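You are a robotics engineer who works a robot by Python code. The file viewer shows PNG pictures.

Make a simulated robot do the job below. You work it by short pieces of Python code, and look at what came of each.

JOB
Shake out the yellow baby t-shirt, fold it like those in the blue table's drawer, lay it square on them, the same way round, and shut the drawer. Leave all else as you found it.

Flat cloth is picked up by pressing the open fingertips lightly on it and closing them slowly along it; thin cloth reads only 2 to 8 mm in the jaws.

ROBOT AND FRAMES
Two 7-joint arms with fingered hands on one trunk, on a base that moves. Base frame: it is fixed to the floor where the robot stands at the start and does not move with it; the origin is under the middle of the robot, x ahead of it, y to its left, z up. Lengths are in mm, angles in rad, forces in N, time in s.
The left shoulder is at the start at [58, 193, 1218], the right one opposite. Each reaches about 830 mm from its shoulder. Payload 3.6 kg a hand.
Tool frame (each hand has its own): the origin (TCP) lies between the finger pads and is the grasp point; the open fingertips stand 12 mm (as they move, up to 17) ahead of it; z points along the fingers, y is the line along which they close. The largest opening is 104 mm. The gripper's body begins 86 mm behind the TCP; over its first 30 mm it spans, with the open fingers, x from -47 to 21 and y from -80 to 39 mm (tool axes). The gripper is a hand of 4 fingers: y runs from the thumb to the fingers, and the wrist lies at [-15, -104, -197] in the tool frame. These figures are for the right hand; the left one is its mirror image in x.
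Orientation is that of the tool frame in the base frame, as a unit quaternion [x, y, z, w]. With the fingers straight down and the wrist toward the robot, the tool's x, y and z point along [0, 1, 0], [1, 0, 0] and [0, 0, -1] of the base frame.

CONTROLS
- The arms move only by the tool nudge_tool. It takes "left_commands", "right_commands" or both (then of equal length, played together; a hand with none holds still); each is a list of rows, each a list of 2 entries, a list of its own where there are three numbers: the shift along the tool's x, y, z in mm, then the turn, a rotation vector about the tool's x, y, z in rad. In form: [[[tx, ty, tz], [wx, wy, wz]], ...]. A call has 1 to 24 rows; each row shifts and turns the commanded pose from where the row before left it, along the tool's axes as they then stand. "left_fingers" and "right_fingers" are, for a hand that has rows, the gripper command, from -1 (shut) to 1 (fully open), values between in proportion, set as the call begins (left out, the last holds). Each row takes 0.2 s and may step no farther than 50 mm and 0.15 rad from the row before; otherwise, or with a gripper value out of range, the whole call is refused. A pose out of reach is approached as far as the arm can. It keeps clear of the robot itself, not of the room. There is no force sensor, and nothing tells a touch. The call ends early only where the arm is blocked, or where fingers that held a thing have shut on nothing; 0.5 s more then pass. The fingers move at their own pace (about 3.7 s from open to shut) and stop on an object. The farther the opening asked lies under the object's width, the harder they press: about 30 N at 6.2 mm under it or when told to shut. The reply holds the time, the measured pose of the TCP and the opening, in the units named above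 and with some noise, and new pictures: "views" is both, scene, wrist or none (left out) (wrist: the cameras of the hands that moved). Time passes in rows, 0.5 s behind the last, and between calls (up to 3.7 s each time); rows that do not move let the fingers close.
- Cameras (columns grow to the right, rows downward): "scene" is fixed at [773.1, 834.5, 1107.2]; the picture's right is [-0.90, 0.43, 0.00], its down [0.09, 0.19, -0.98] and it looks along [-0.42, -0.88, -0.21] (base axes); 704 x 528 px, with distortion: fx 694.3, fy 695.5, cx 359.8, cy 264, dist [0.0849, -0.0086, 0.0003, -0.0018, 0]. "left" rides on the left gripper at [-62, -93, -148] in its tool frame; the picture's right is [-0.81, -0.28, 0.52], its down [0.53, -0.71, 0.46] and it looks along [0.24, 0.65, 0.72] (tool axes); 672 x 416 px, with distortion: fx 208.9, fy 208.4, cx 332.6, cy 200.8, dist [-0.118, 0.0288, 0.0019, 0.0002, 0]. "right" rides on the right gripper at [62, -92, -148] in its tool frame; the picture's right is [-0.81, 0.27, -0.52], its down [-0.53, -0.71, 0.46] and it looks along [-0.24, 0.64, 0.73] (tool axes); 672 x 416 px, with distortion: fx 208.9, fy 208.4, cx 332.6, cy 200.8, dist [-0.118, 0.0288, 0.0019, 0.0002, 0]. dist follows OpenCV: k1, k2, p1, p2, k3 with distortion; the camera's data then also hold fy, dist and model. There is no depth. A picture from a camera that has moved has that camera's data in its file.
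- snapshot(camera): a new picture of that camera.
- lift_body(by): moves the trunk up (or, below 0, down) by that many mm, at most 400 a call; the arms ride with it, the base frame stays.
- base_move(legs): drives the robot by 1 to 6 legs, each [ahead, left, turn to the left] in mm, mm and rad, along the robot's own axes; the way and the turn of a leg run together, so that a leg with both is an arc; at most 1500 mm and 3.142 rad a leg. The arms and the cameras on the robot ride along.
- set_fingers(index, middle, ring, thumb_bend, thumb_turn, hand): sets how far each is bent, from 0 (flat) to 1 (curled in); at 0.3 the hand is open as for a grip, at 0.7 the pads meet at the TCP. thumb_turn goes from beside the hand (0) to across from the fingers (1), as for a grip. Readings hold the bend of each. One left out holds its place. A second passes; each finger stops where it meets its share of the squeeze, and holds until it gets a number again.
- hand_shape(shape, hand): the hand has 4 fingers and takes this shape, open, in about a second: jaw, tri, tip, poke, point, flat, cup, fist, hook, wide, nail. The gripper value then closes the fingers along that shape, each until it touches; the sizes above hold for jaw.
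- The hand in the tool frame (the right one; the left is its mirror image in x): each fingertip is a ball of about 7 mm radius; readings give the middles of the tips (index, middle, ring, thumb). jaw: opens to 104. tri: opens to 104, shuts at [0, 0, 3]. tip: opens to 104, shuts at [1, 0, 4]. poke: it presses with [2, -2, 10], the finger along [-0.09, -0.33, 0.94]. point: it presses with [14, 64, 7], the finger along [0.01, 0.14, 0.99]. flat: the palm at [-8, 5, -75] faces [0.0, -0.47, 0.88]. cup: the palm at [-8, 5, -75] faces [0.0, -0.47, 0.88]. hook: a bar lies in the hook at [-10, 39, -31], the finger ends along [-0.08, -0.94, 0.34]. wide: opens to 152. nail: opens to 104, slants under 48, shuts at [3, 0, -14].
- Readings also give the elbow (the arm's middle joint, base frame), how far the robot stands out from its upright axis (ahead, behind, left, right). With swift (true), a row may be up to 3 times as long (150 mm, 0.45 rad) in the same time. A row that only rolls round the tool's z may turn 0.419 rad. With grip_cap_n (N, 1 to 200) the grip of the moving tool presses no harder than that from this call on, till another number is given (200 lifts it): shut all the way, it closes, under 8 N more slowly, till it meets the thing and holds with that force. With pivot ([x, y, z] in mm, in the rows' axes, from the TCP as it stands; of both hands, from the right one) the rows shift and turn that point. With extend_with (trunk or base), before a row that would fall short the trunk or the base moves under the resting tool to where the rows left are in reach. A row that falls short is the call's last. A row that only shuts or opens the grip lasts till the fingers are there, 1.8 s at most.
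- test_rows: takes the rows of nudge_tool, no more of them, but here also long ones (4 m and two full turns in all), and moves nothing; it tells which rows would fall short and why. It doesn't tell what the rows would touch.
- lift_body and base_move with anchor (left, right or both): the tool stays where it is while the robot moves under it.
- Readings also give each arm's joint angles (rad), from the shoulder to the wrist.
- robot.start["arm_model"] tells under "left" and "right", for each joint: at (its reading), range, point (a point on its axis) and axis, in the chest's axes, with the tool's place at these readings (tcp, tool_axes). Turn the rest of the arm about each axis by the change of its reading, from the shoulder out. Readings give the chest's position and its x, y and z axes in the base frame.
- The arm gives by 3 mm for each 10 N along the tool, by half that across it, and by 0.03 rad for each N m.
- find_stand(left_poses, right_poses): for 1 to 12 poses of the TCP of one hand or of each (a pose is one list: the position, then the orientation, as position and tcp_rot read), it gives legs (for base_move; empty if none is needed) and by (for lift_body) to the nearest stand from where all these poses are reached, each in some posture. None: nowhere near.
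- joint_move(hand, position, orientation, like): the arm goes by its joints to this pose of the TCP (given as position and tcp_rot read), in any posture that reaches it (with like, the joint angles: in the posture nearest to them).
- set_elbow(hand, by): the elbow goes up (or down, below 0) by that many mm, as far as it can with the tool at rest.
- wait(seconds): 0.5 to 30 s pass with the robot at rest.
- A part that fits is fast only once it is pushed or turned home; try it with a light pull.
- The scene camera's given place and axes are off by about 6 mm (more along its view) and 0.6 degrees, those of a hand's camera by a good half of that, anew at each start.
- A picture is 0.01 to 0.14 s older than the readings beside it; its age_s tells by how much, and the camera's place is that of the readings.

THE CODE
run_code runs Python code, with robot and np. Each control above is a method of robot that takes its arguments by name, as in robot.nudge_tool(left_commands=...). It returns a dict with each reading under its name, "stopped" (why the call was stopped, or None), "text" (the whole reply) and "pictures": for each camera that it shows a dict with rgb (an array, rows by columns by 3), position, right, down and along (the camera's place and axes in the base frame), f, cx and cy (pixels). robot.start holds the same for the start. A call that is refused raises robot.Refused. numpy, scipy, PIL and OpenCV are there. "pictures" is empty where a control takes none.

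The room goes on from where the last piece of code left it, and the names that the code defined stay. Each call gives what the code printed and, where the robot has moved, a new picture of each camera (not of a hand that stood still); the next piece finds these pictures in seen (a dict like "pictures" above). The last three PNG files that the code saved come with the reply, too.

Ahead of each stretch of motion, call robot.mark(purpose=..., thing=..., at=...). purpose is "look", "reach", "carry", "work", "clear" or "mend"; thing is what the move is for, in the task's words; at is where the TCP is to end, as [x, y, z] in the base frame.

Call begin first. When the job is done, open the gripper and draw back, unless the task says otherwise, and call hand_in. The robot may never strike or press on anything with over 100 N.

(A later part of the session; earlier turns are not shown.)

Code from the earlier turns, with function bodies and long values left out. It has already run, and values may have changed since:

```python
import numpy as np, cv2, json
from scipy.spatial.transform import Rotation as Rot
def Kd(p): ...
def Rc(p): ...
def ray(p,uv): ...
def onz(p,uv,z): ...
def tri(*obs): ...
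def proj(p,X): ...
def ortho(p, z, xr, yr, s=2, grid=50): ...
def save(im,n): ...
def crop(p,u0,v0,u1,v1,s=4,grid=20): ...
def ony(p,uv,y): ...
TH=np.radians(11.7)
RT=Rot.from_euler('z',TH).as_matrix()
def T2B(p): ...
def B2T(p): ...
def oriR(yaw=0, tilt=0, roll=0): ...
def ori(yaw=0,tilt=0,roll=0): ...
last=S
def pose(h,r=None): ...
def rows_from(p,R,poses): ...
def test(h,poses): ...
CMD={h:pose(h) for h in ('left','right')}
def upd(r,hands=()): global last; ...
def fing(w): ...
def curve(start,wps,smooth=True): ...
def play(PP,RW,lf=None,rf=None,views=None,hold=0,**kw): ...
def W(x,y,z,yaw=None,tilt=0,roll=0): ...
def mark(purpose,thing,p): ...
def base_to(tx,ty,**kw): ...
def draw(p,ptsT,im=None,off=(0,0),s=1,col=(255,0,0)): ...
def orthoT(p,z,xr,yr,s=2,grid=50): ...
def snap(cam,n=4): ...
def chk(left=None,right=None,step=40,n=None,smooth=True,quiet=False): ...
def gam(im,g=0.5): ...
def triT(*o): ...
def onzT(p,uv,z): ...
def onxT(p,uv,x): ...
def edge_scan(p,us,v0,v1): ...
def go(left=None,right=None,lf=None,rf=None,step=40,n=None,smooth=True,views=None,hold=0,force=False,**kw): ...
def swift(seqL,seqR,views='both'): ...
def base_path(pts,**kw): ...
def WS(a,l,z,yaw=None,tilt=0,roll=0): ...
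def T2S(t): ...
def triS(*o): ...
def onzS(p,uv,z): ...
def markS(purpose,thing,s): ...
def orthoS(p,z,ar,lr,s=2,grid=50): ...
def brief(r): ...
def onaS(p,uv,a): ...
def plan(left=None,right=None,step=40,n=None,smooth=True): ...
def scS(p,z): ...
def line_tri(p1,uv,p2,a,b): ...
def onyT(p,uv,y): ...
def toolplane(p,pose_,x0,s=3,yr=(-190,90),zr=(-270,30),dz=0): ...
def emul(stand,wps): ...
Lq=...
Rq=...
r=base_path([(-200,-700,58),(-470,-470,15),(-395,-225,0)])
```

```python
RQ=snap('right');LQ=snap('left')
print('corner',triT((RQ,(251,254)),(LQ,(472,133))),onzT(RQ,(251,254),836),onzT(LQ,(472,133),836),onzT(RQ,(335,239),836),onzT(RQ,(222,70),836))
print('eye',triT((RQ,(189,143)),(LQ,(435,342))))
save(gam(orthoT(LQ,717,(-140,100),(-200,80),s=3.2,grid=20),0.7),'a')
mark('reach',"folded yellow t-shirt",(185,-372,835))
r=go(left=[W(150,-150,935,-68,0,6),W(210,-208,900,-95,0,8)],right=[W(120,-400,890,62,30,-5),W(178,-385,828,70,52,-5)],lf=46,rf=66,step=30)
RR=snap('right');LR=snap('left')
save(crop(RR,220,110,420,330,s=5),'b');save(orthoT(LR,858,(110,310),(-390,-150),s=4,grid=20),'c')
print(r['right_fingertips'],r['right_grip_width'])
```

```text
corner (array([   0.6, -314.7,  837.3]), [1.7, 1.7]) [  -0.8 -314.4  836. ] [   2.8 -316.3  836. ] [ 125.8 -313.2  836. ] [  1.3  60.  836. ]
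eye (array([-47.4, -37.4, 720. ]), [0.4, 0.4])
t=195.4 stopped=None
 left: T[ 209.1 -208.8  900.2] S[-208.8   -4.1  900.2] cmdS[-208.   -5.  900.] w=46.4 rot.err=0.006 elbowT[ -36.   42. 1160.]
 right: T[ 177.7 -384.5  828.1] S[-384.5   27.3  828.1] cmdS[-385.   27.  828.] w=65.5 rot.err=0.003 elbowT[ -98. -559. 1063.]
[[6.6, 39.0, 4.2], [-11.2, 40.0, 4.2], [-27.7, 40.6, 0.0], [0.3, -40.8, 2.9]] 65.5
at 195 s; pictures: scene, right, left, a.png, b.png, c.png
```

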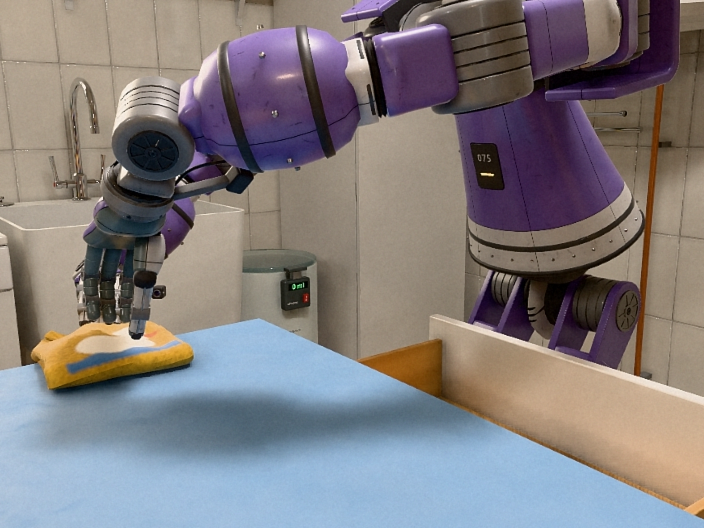

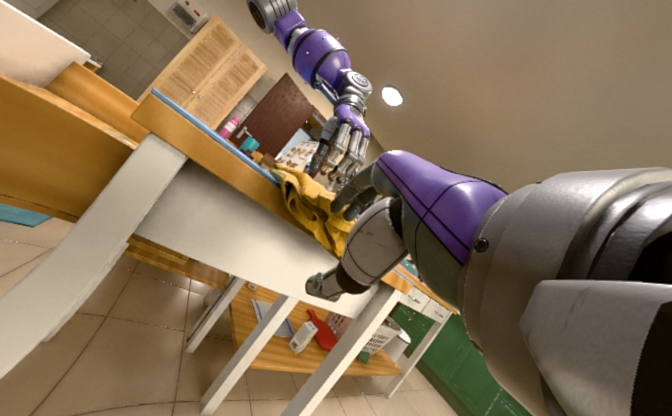

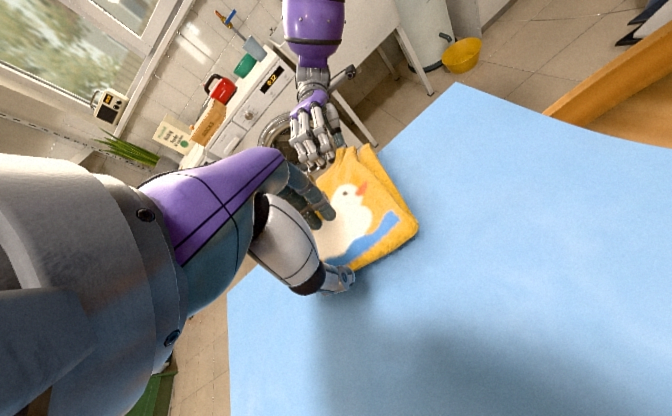

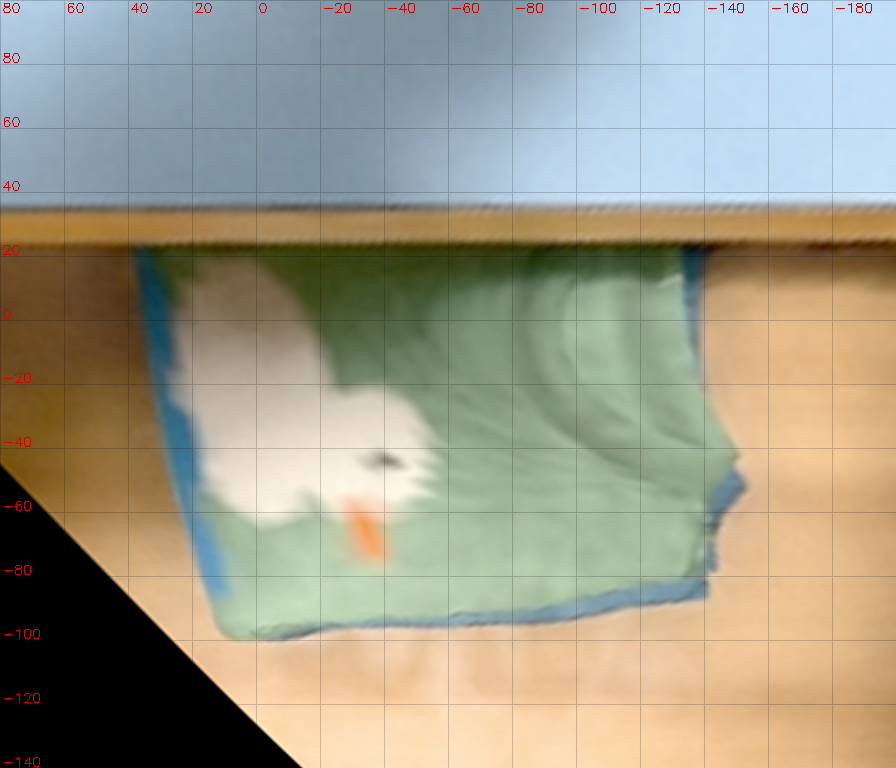

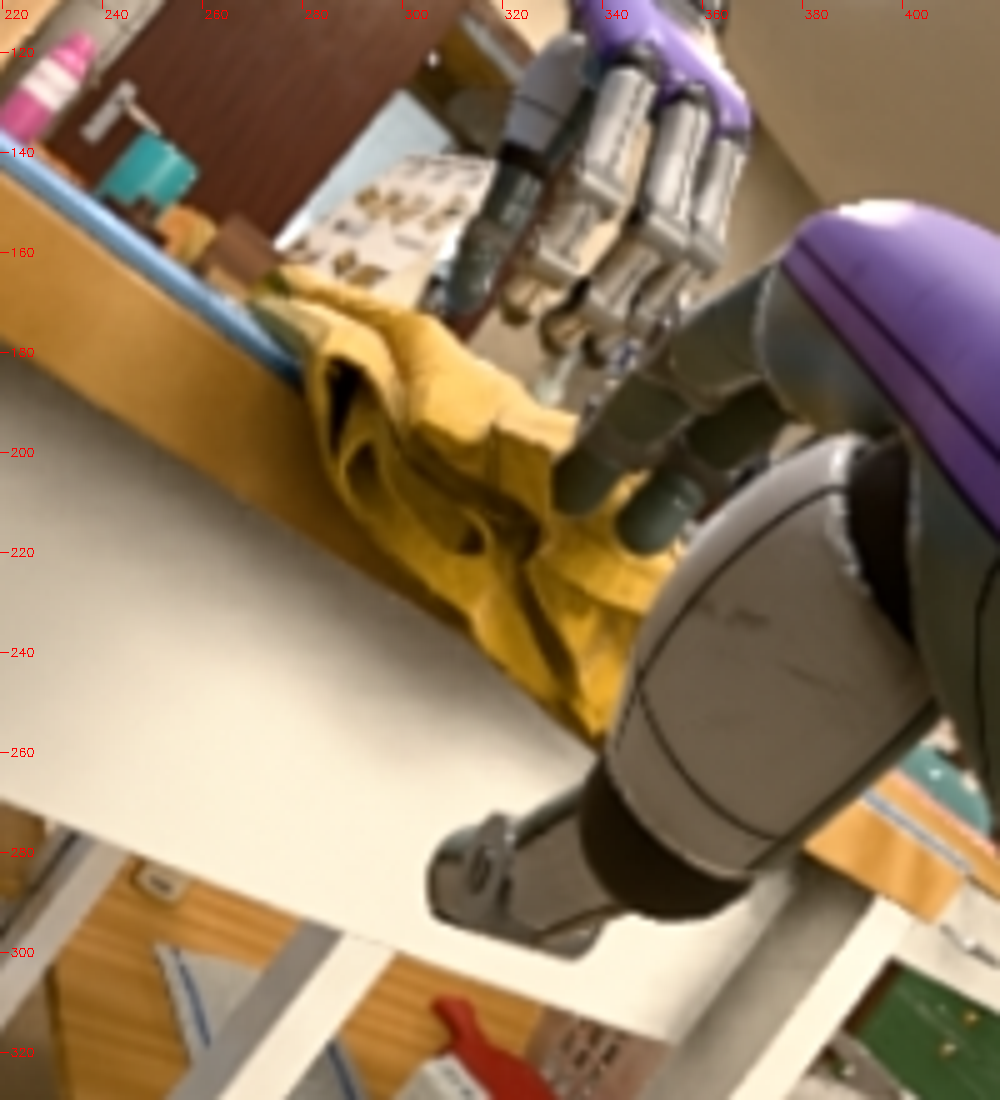

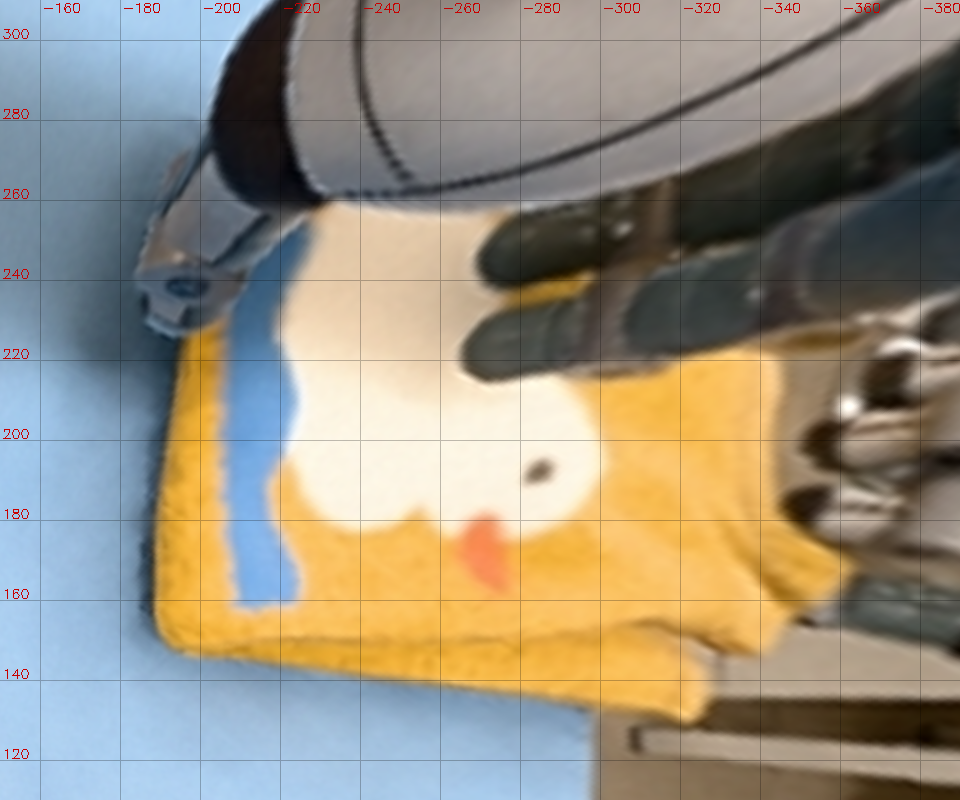

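```python
print('hem low',[onyT(RR,uv,-328) for uv in [(292,214),(303,227),(313,238),(328,251)]],B2T(RR['position']))
def by_thumb(tip,yaw,tilt,roll,w):
    R=ori(yaw,tilt,roll); return (T2B(tip)-R@np.array([0,-(w/2+7.7),2.9]),R)
for yw,tl in [(70,65),(64,65),(60,62)]:
    Rq=[by_thumb((178,-378,792),yw,tl,0,84),by_thumb((197,-323,792),yw,tl,0,84),by_thumb((197,-323,845),yw,tl,0,84)]
    if chk(right=Rq): break
print(yw,tl,[B2T(q[0]) for q in Rq])
mark('reach',"folded yellow t-shirt",(211,-208,851))
Lg=W(211,-208,851,-97,8,8)
r=go(left=[W(211,-207,875,-97,6,8),Lg],right=[Rq[0]],lf=38,rf=84,step=10)
r=go(left=[Lg],lf=0,n=1,hold=6,views='both')
print(r['left_fingertips'])
RS=snap('right',3);LS=snap('left',3)
save(crop(RS,220,130,420,350,s=5),'b');save(crop(LS,270,130,450,310,s=5),'a')
```

```text
hem low [array([ 160.4, -328. ,  821.2]), array([ 180.9, -328. ,  816.1]), array([ 200.7, -328. ,  811.9]), array([ 230.7, -328. ,  808.2])] [  59.263 -525.026  840.2  ]
6 rows: ['right hand would fall short: row 2, 3, 4 (row 2: the arm is stretched; short by 11.0 mm and 0.087 rad; another posture of the arm reaches the last pose; with extend_with the robot looks for a place from which the rows are in reach)']
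6 rows: ['every row is in reach']
64 65 [array([ 186.055, -361.484,  838.269]), array([ 205.055, -306.484,  838.269]), array([ 205.055, -306.484,  891.269])]
t=197.6 stopped=None
 left: T[ 211.2 -208.4  855.8] S[-208.4   -6.2  855.8] cmdS[-208.   -6.  851.] w=37.8 rot.err=0.002 elbowT[ -43.   22. 1116.]
 right: T[ 185.1 -361.3  838.7] S[-361.3   19.9  838.7] cmdS[-361.5   18.9  838.3] w=83.9 rot.err=0.003 elbowT[-106. -510. 1020.]
t=200.9 stopped=None
 left: T[ 211.6 -209.9  855.1] S[-209.9   -6.6  855.1] cmdS[-208.   -6.  851.] w=0.0 rot.err=0.007 elbowT[ -43.   21. 1115.]
 right: T[ 185.3 -361.5  838.6] S[-361.5   19.7  838.6] cmdS[-361.5   18.9  838.3] w=83.9 rot.err=0.004 elbowT[-106. -510. 1020.]
[[-7.1, 12.0, 2.8], [11.9, 5.7, 5.2], [28.1, 3.0, 0.0], [-1.6, -2.1, 3.0]]
at 201 s; pictures: scene, right, left, b.png, a.png
```

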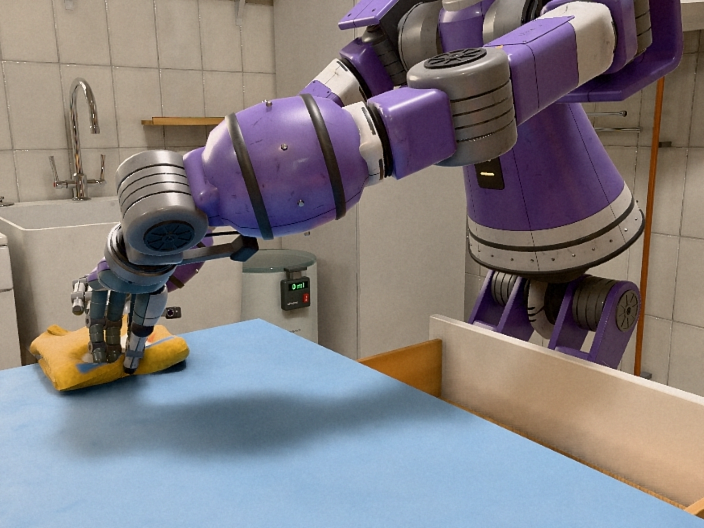

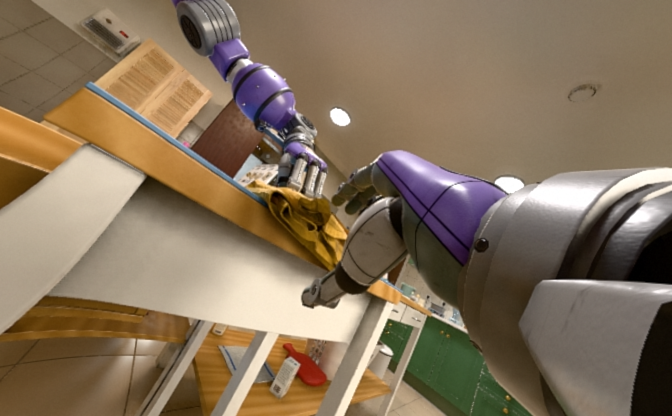

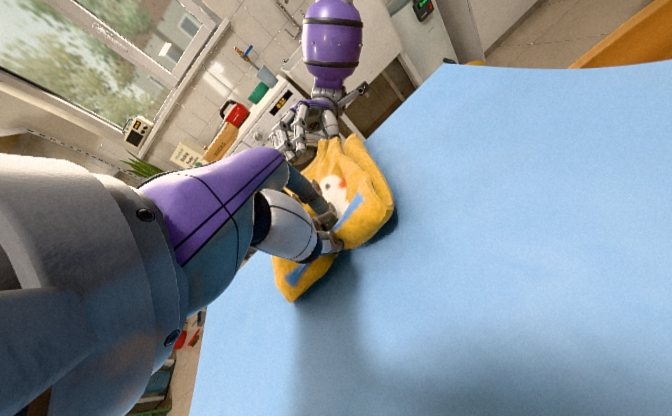

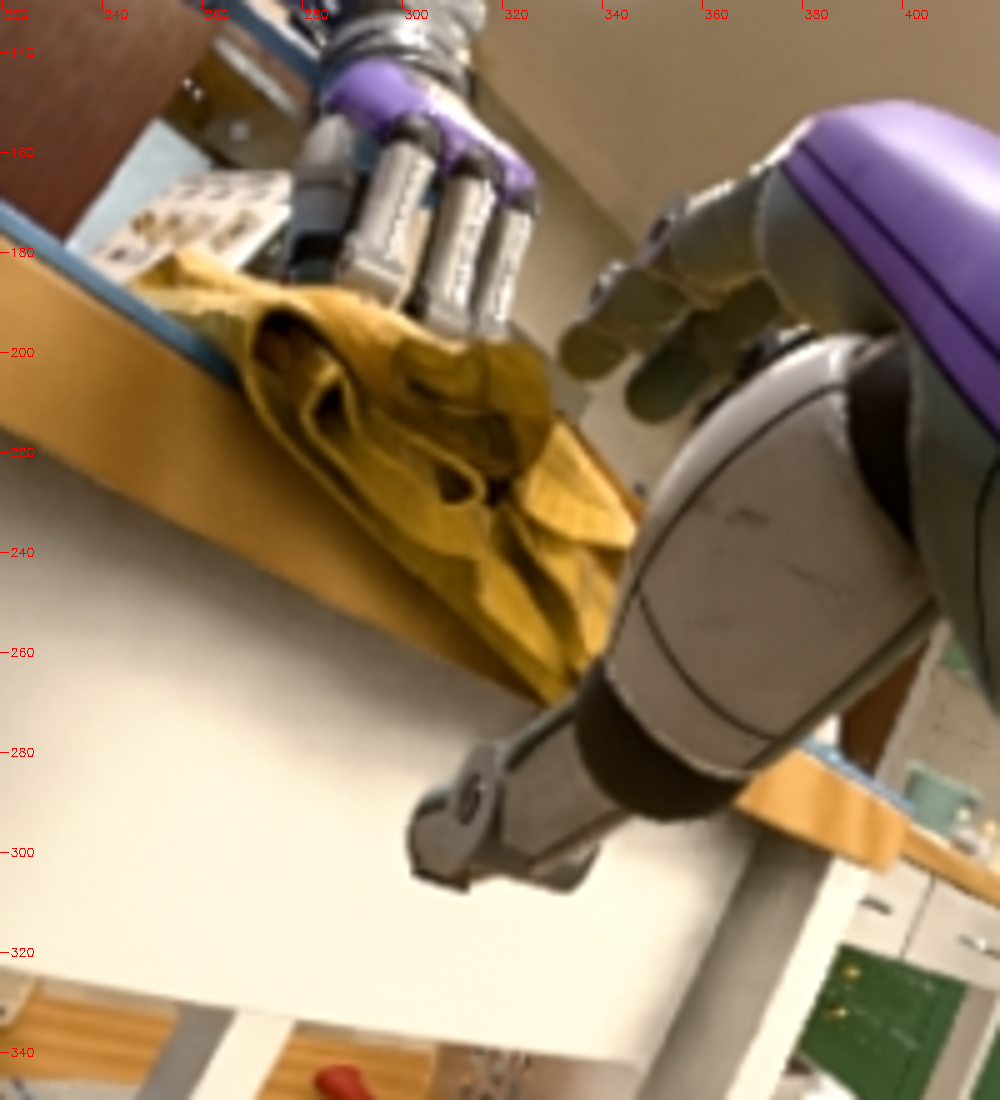

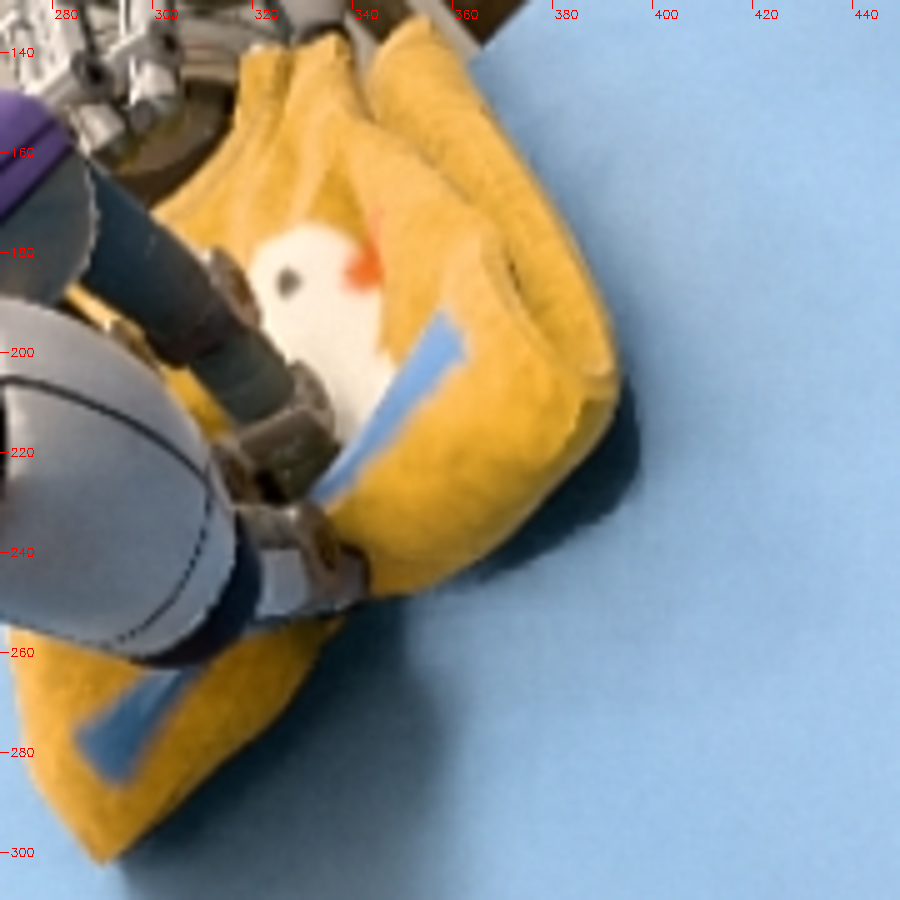

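```python
mark('carry',"folded yellow t-shirt",(209,-231,860))
r=go(left=[W(211,-211,859,-97,8,8),W(209,-231,860,-97,8,8)],step=7,views='both')
RS=snap('right',3);LS=snap('left',3)
save(crop(RS,220,130,420,350,s=5),'b');save(crop(LS,250,100,450,310,s=5),'a')
```

```text
t=202.4 stopped=None
 left: T[ 208.7 -231.6  860.8] S[-231.6   -3.7  860.8] cmdS[-231.   -4.  860.] w=0.0 rot.err=0.004 elbowT[ -40.   13. 1121.]
 right: T[ 185.8 -361.5  838.6] S[-361.5   19.2  838.6] cmdS[-361.5   18.9  838.3] w=83.9 rot.err=0.004 elbowT[-106. -511. 1021.]
at 203 s; pictures: scene, left, b.png, a.png
```

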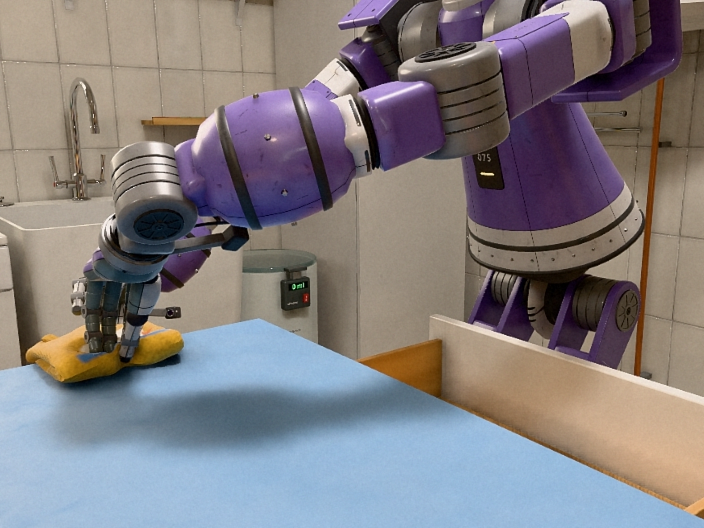

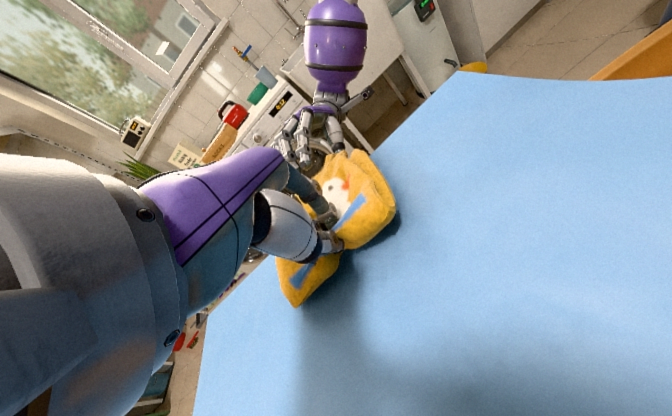

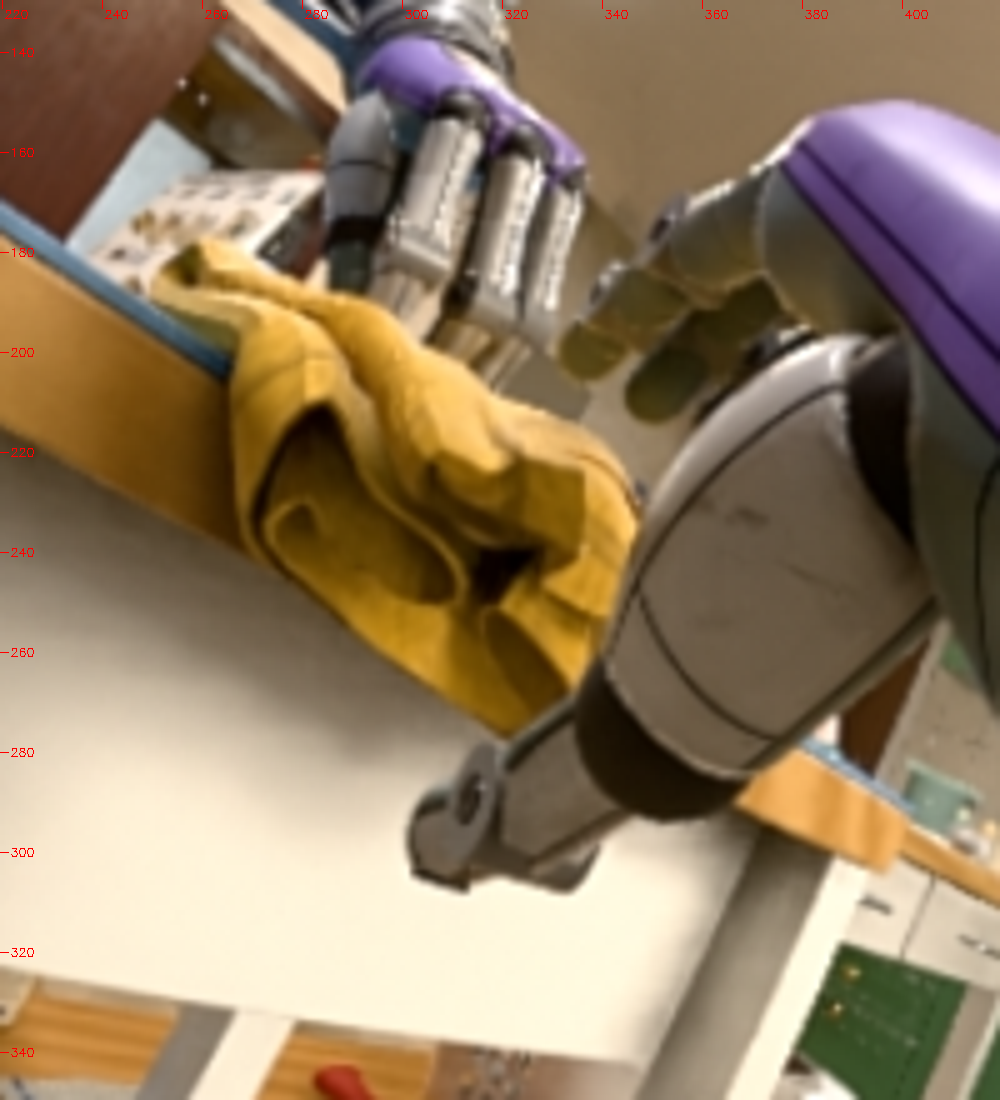

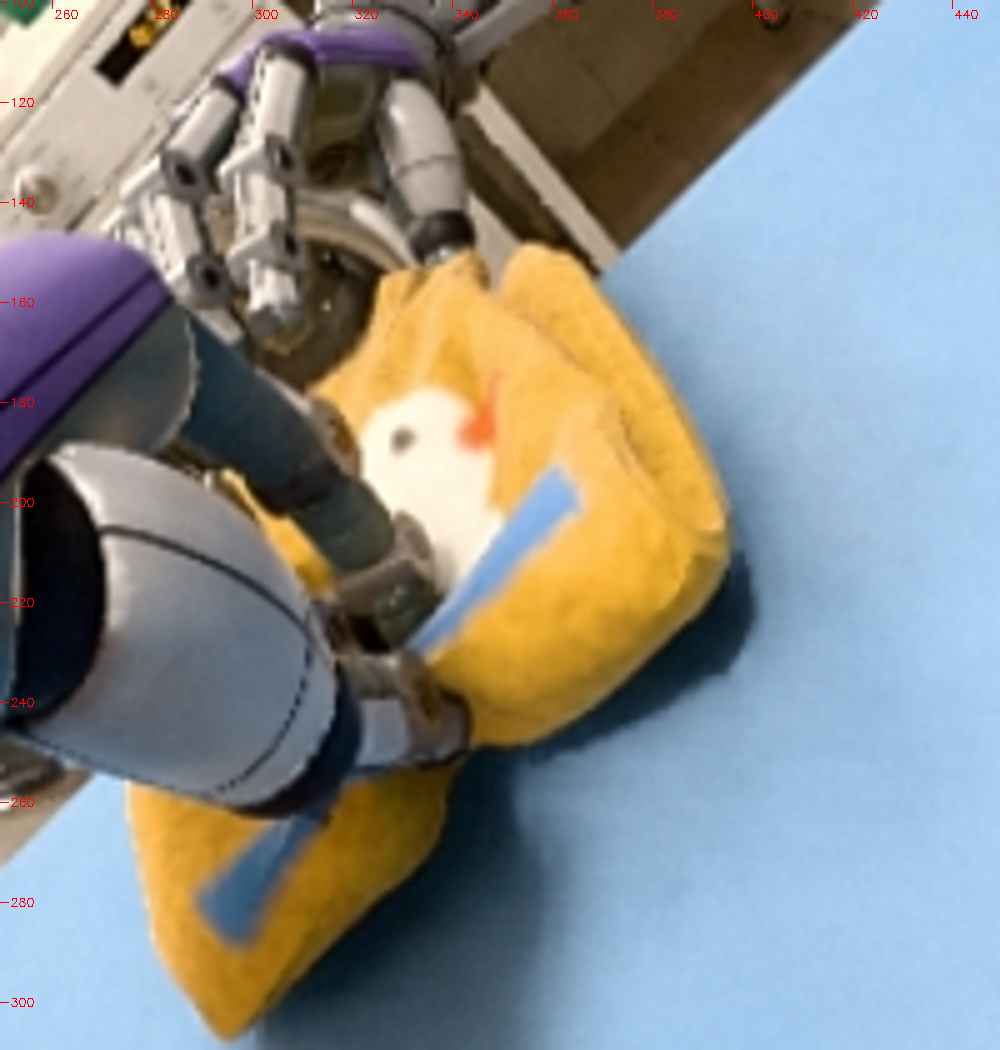

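```python
for y in (-325,-335,-345): print(y,[onyT(RS,uv,y) for uv in [(272,240),(290,254),(305,266),(320,276)]])
print('neck near',triT((RS,(335,224)),(LS,(329,154))),'shoulder near',triT((RS,(319,222)),(LS,(344,151))),'hem near top',triT((RS,(284,210)),(LS,(357,149))))
Rq=[by_thumb((180,-374,780),64,65,0,96),by_thumb((197,-330,780),64,65,0,96),by_thumb((198,-321,790),64,65,0,96),by_thumb((197,-323,812),64,65,0,96)]
chk(right=Rq); print([B2T(q[0]) for q in Rq])
```

```text
-325 [array([ 156.1, -325. ,  812.8]), array([ 181.3, -325. ,  809.3]), array([ 205.8, -325. ,  805.5]), array([ 232.8, -325. ,  802.9])]
-335 [array([ 149.9, -335. ,  813. ]), array([ 173.6, -335. ,  809.8]), array([ 196.6, -335. ,  806.2]), array([ 221.9, -335. ,  803.8])]
-345 [array([ 143.7, -345. ,  813.3]), array([ 165.9, -345. ,  810.2]), array([ 187.4, -345. ,  806.9]), array([ 211.1, -345. ,  804.6])]
neck near (array([ 170.1, -372. ,  849.2]), [1.4, 1.4]) shoulder near (array([ 153.6, -370.5,  839.9]), [1.9, 1.9]) hem near top (array([ 138.1, -347.7,  838.2]), [0.9, 0.9])
3 rows: ['right hand would fall short: row 1 (row 1: the arm is stretched; short by 20.0 mm and 0.0 rad; another posture of the arm reaches the last pose; with extend_with the robot looks for a place from which the rows are in reach)']
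[array([ 189.167, -355.205,  831.707]), array([ 206.167, -311.205,  831.707]), array([ 207.167, -302.205,  841.707]), array([ 206.167, -304.205,  863.707])]
at 203 s; pictures: scene
```

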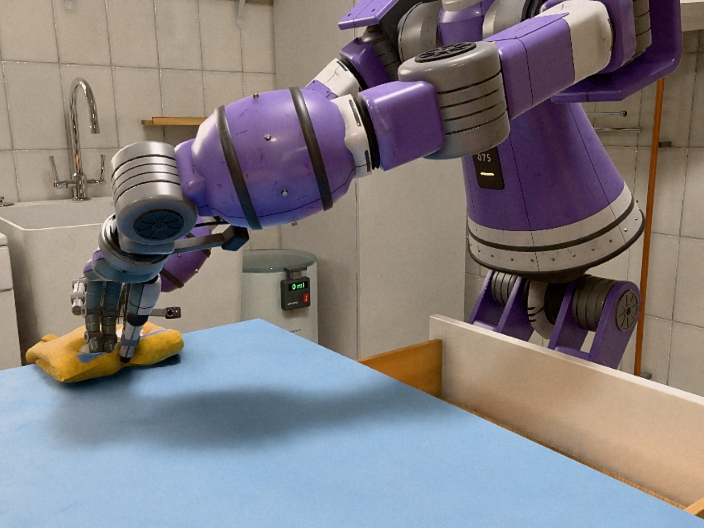

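```python
mark('reach',"folded yellow t-shirt",(196,-323,852))
r=go(right=[by_thumb((196,-324,791),64,65,0,84)],step=14,views='wrist')
save(crop(r['pictures']['right'],220,130,420,350,s=5),'b')
print(r['right_fingertips'])
P_,R_=pose('right'); print(B2T(P_+R_@np.array(r['right_fingertips'][3])))
```

```text
5 rows: ['right hand would fall short: row 5 (row 5: the arm is stretched; short by 9.0 mm and 0.0 rad; the last pose is in reach with the trunk moved by -100.0 mm; with extend_with the robot looks for a place from which the rows are in reach)']
Traceback (most recent call last):
  File "code82", line 3, in <module>
    r=go(right=[by_thumb((196,-324,791),64,65,0,84)],step=14,views='wrist')
  File "code23", line 4, in go
    if not force and not chk(left,right,step,n,smooth,True): raise RuntimeError('path would fall short; nothing moved')
                                                             ^^^^^^^^^^^^^^^^^^^^^^^^^^^^^^^^^^^^^^^^^^^^^^^^^^^^^^^^^^
RuntimeError: path would fall short; nothing moved
at 203 s; pictures: scene
```

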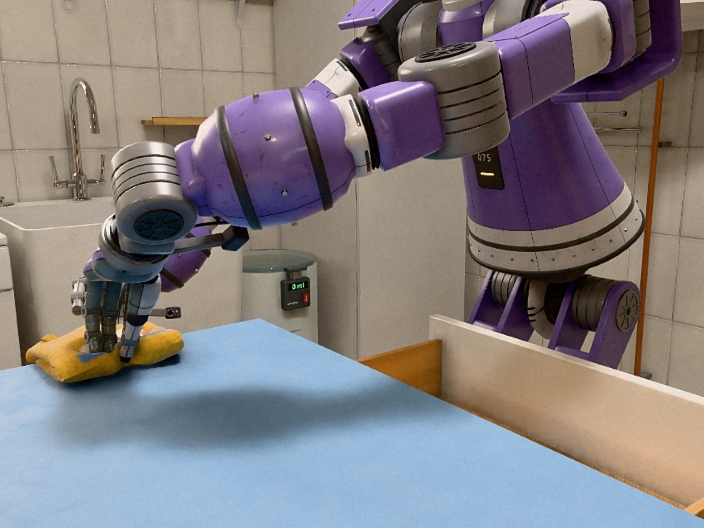

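```python
import inspect
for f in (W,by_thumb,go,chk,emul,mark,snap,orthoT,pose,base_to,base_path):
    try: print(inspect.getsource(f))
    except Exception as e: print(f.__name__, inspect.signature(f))
ps=snap('scene',1); pr=snap('right',1); pl=snap('left',1)
print(type(ps))
save(ps['rgb'],'s.png'); save(pr['rgb'],'r.png'); save(pl['rgb'],'l.png')
```

```text
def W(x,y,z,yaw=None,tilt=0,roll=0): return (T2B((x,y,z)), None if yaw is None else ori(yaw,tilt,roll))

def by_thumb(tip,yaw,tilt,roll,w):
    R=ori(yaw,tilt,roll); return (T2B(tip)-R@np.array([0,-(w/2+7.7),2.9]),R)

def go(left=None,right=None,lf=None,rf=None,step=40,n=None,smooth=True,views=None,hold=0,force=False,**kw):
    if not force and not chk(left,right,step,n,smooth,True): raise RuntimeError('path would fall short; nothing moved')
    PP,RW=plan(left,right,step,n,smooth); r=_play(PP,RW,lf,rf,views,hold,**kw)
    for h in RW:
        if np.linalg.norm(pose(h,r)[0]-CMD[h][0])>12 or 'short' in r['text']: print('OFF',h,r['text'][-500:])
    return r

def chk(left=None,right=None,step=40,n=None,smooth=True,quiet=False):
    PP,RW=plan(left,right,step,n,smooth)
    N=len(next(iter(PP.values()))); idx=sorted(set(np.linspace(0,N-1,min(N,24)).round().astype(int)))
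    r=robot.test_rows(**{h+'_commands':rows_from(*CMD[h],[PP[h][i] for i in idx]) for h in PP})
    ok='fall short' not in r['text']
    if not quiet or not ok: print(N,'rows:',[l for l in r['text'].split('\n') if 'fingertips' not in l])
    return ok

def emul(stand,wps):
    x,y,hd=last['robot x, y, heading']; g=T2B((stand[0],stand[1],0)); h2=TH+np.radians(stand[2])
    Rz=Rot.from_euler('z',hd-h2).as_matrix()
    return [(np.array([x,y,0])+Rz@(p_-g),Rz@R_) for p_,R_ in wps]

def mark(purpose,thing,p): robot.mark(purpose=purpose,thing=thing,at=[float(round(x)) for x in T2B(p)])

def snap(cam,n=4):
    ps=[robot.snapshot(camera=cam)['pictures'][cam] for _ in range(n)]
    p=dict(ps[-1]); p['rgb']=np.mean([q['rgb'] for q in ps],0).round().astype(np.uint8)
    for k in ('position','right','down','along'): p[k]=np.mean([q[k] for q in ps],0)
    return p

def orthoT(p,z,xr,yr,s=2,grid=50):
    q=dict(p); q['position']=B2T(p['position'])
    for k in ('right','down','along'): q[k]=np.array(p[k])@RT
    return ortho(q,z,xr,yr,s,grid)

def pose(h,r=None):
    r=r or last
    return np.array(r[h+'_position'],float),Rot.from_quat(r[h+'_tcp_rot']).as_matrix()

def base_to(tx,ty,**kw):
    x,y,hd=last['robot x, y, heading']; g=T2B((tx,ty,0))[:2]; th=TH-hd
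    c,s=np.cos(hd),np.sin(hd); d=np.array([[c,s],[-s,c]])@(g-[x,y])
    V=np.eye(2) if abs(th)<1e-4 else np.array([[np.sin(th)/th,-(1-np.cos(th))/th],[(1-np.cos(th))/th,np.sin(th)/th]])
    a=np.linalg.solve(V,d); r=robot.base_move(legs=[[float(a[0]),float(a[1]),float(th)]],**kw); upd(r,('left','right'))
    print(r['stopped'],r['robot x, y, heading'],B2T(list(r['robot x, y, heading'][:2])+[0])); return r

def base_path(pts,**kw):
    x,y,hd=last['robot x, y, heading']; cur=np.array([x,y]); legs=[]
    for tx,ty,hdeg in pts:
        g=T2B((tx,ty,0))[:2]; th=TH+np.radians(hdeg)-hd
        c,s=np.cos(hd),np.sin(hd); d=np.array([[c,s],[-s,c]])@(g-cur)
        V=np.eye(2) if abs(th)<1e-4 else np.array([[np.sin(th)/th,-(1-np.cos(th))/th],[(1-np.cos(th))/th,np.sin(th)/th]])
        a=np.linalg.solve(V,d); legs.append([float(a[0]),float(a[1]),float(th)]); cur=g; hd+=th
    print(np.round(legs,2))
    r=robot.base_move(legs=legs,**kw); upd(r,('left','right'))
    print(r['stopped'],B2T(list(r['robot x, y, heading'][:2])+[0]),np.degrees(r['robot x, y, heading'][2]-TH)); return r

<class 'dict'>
at 203 s; pictures: s.png.png, r.png.png, l.png.png
```

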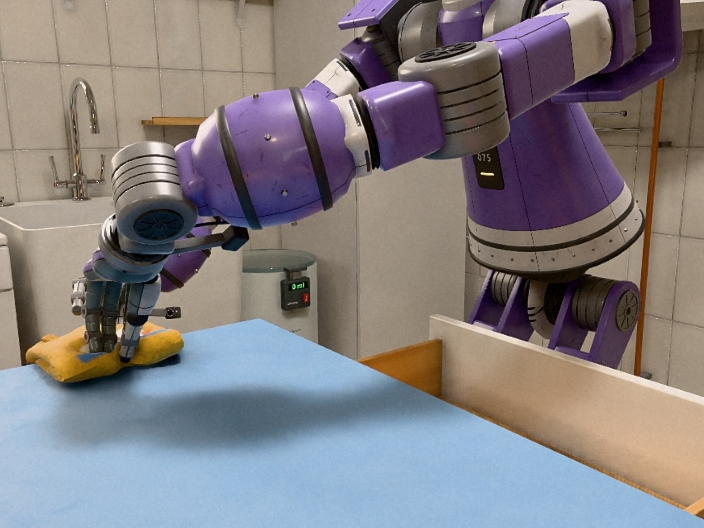

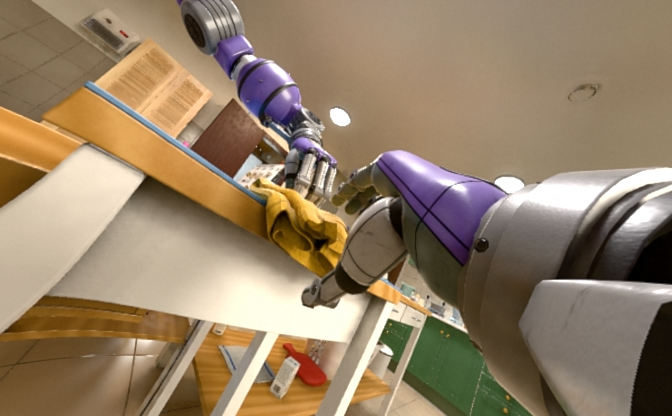

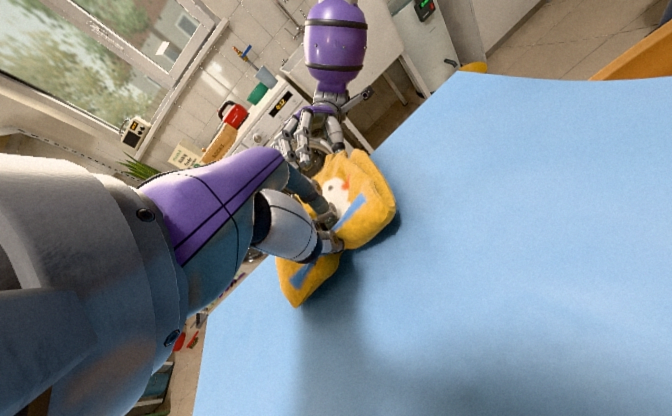

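```python
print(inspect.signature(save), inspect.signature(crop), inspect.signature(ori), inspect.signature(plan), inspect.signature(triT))
pr=snap('right',4); ps=snap('scene',4)
save(crop(pr,220,130,400,330,5),'r')
save(crop(ps,0,260,240,400,4),'s')
for h in ('left','right'):
    p_,R_=pose(h); print(h,B2T(p_).round(1),B2T(CMD[h][0]).round(1)); print((RT.T@R_).round(2))
print(last['text'])
for yaw,tilt,x in ((60,62,194),(56,62,196),(56,58,196),(60,58,196),(52,62,196)):
    a=by_thumb((x,-324,791),yaw,tilt,0,84)
    print(yaw,tilt,B2T(a[0]).round(0),chk(right=[a],quiet=True))
```

```text
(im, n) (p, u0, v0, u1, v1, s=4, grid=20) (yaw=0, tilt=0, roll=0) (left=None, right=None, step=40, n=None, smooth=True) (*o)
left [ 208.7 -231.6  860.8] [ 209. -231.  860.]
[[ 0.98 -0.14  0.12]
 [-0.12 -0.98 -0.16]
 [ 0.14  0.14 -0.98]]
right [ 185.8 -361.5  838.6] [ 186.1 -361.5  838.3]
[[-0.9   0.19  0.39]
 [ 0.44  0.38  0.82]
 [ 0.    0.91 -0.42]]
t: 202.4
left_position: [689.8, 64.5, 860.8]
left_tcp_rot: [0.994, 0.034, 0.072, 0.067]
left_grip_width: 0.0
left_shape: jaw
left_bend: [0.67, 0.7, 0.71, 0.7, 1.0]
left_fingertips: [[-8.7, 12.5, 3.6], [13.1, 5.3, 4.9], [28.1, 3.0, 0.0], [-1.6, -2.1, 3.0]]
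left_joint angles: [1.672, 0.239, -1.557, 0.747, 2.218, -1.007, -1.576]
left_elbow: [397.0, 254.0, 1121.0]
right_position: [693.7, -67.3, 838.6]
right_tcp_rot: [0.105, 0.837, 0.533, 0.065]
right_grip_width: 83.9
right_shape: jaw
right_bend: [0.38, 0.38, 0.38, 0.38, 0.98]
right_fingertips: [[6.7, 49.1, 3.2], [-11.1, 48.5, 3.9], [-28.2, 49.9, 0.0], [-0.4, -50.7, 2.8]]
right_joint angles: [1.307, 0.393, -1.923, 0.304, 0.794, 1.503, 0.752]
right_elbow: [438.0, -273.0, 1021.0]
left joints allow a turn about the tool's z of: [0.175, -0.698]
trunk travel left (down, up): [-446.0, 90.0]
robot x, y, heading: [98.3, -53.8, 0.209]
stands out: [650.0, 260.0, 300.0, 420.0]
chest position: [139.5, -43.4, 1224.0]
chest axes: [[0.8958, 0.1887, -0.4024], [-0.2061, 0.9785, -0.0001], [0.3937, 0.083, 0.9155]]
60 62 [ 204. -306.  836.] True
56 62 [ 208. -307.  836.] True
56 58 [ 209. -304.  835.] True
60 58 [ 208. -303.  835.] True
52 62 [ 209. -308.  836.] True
at 203 s; pictures: scene, r.png, s.png
```

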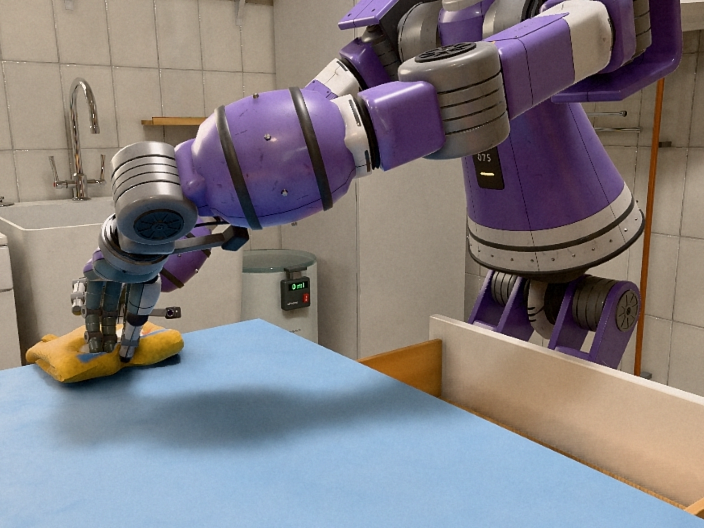

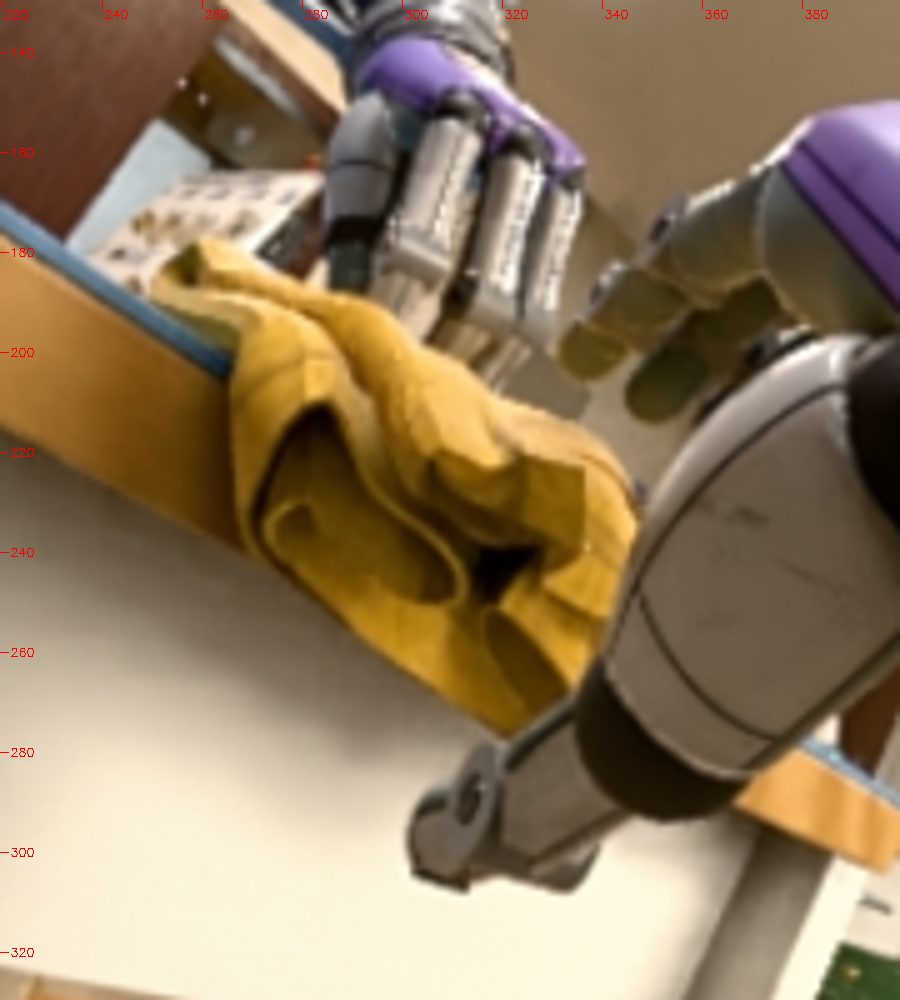

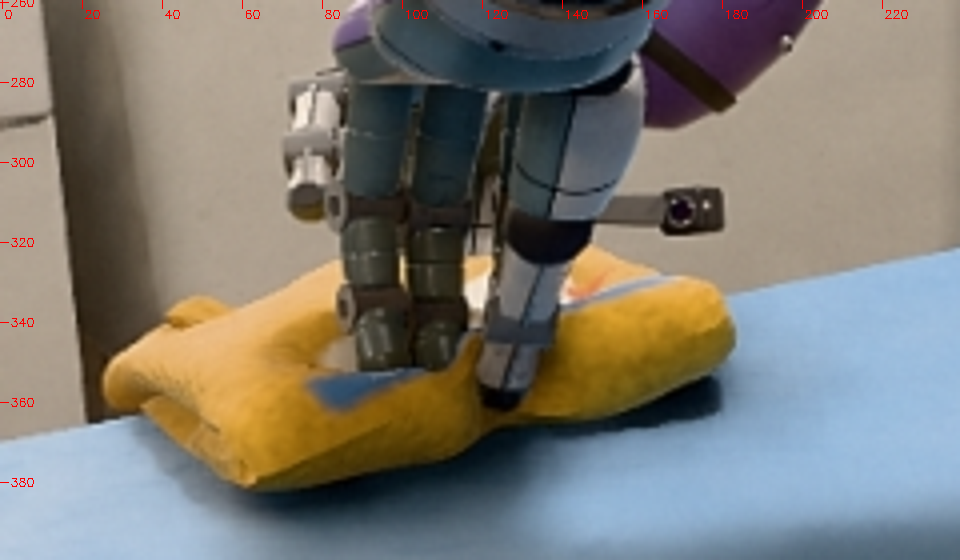

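```python
a=by_thumb((195,-324,790),59,63,0,84)
print(B2T(a[0]))
mark('reach','yellow t-shirt',B2T(a[0]))
r=go(right=[a],step=14)
print(r['stopped'],B2T(pose('right')[0]).round(1))
pr=snap('right',4); pl=snap('left',4)
save(crop(pr,220,130,420,330,5),'r')
save(crop(pl,250,90,420,320,4),'l')
```

```text
[ 205.29  -306.874  835.6  ]
t=204.2 stopped=None
 left: T[ 208.6 -231.3  860.5] S[-231.3   -3.6  860.5] cmdS[-231.   -4.  860.] w=0.0 rot.err=0.002 elbowT[ -40.   13. 1121.]
 right: T[ 205.3 -306.3  835.9] S[-306.3   -0.3  835.9] cmdS[-306.9   -0.3  835.6] w=83.9 rot.err=0.004 elbowT[-100. -527. 1036.]
None [ 205.3 -306.3  835.9]
at 204 s; pictures: scene, right, r.png, l.png
```

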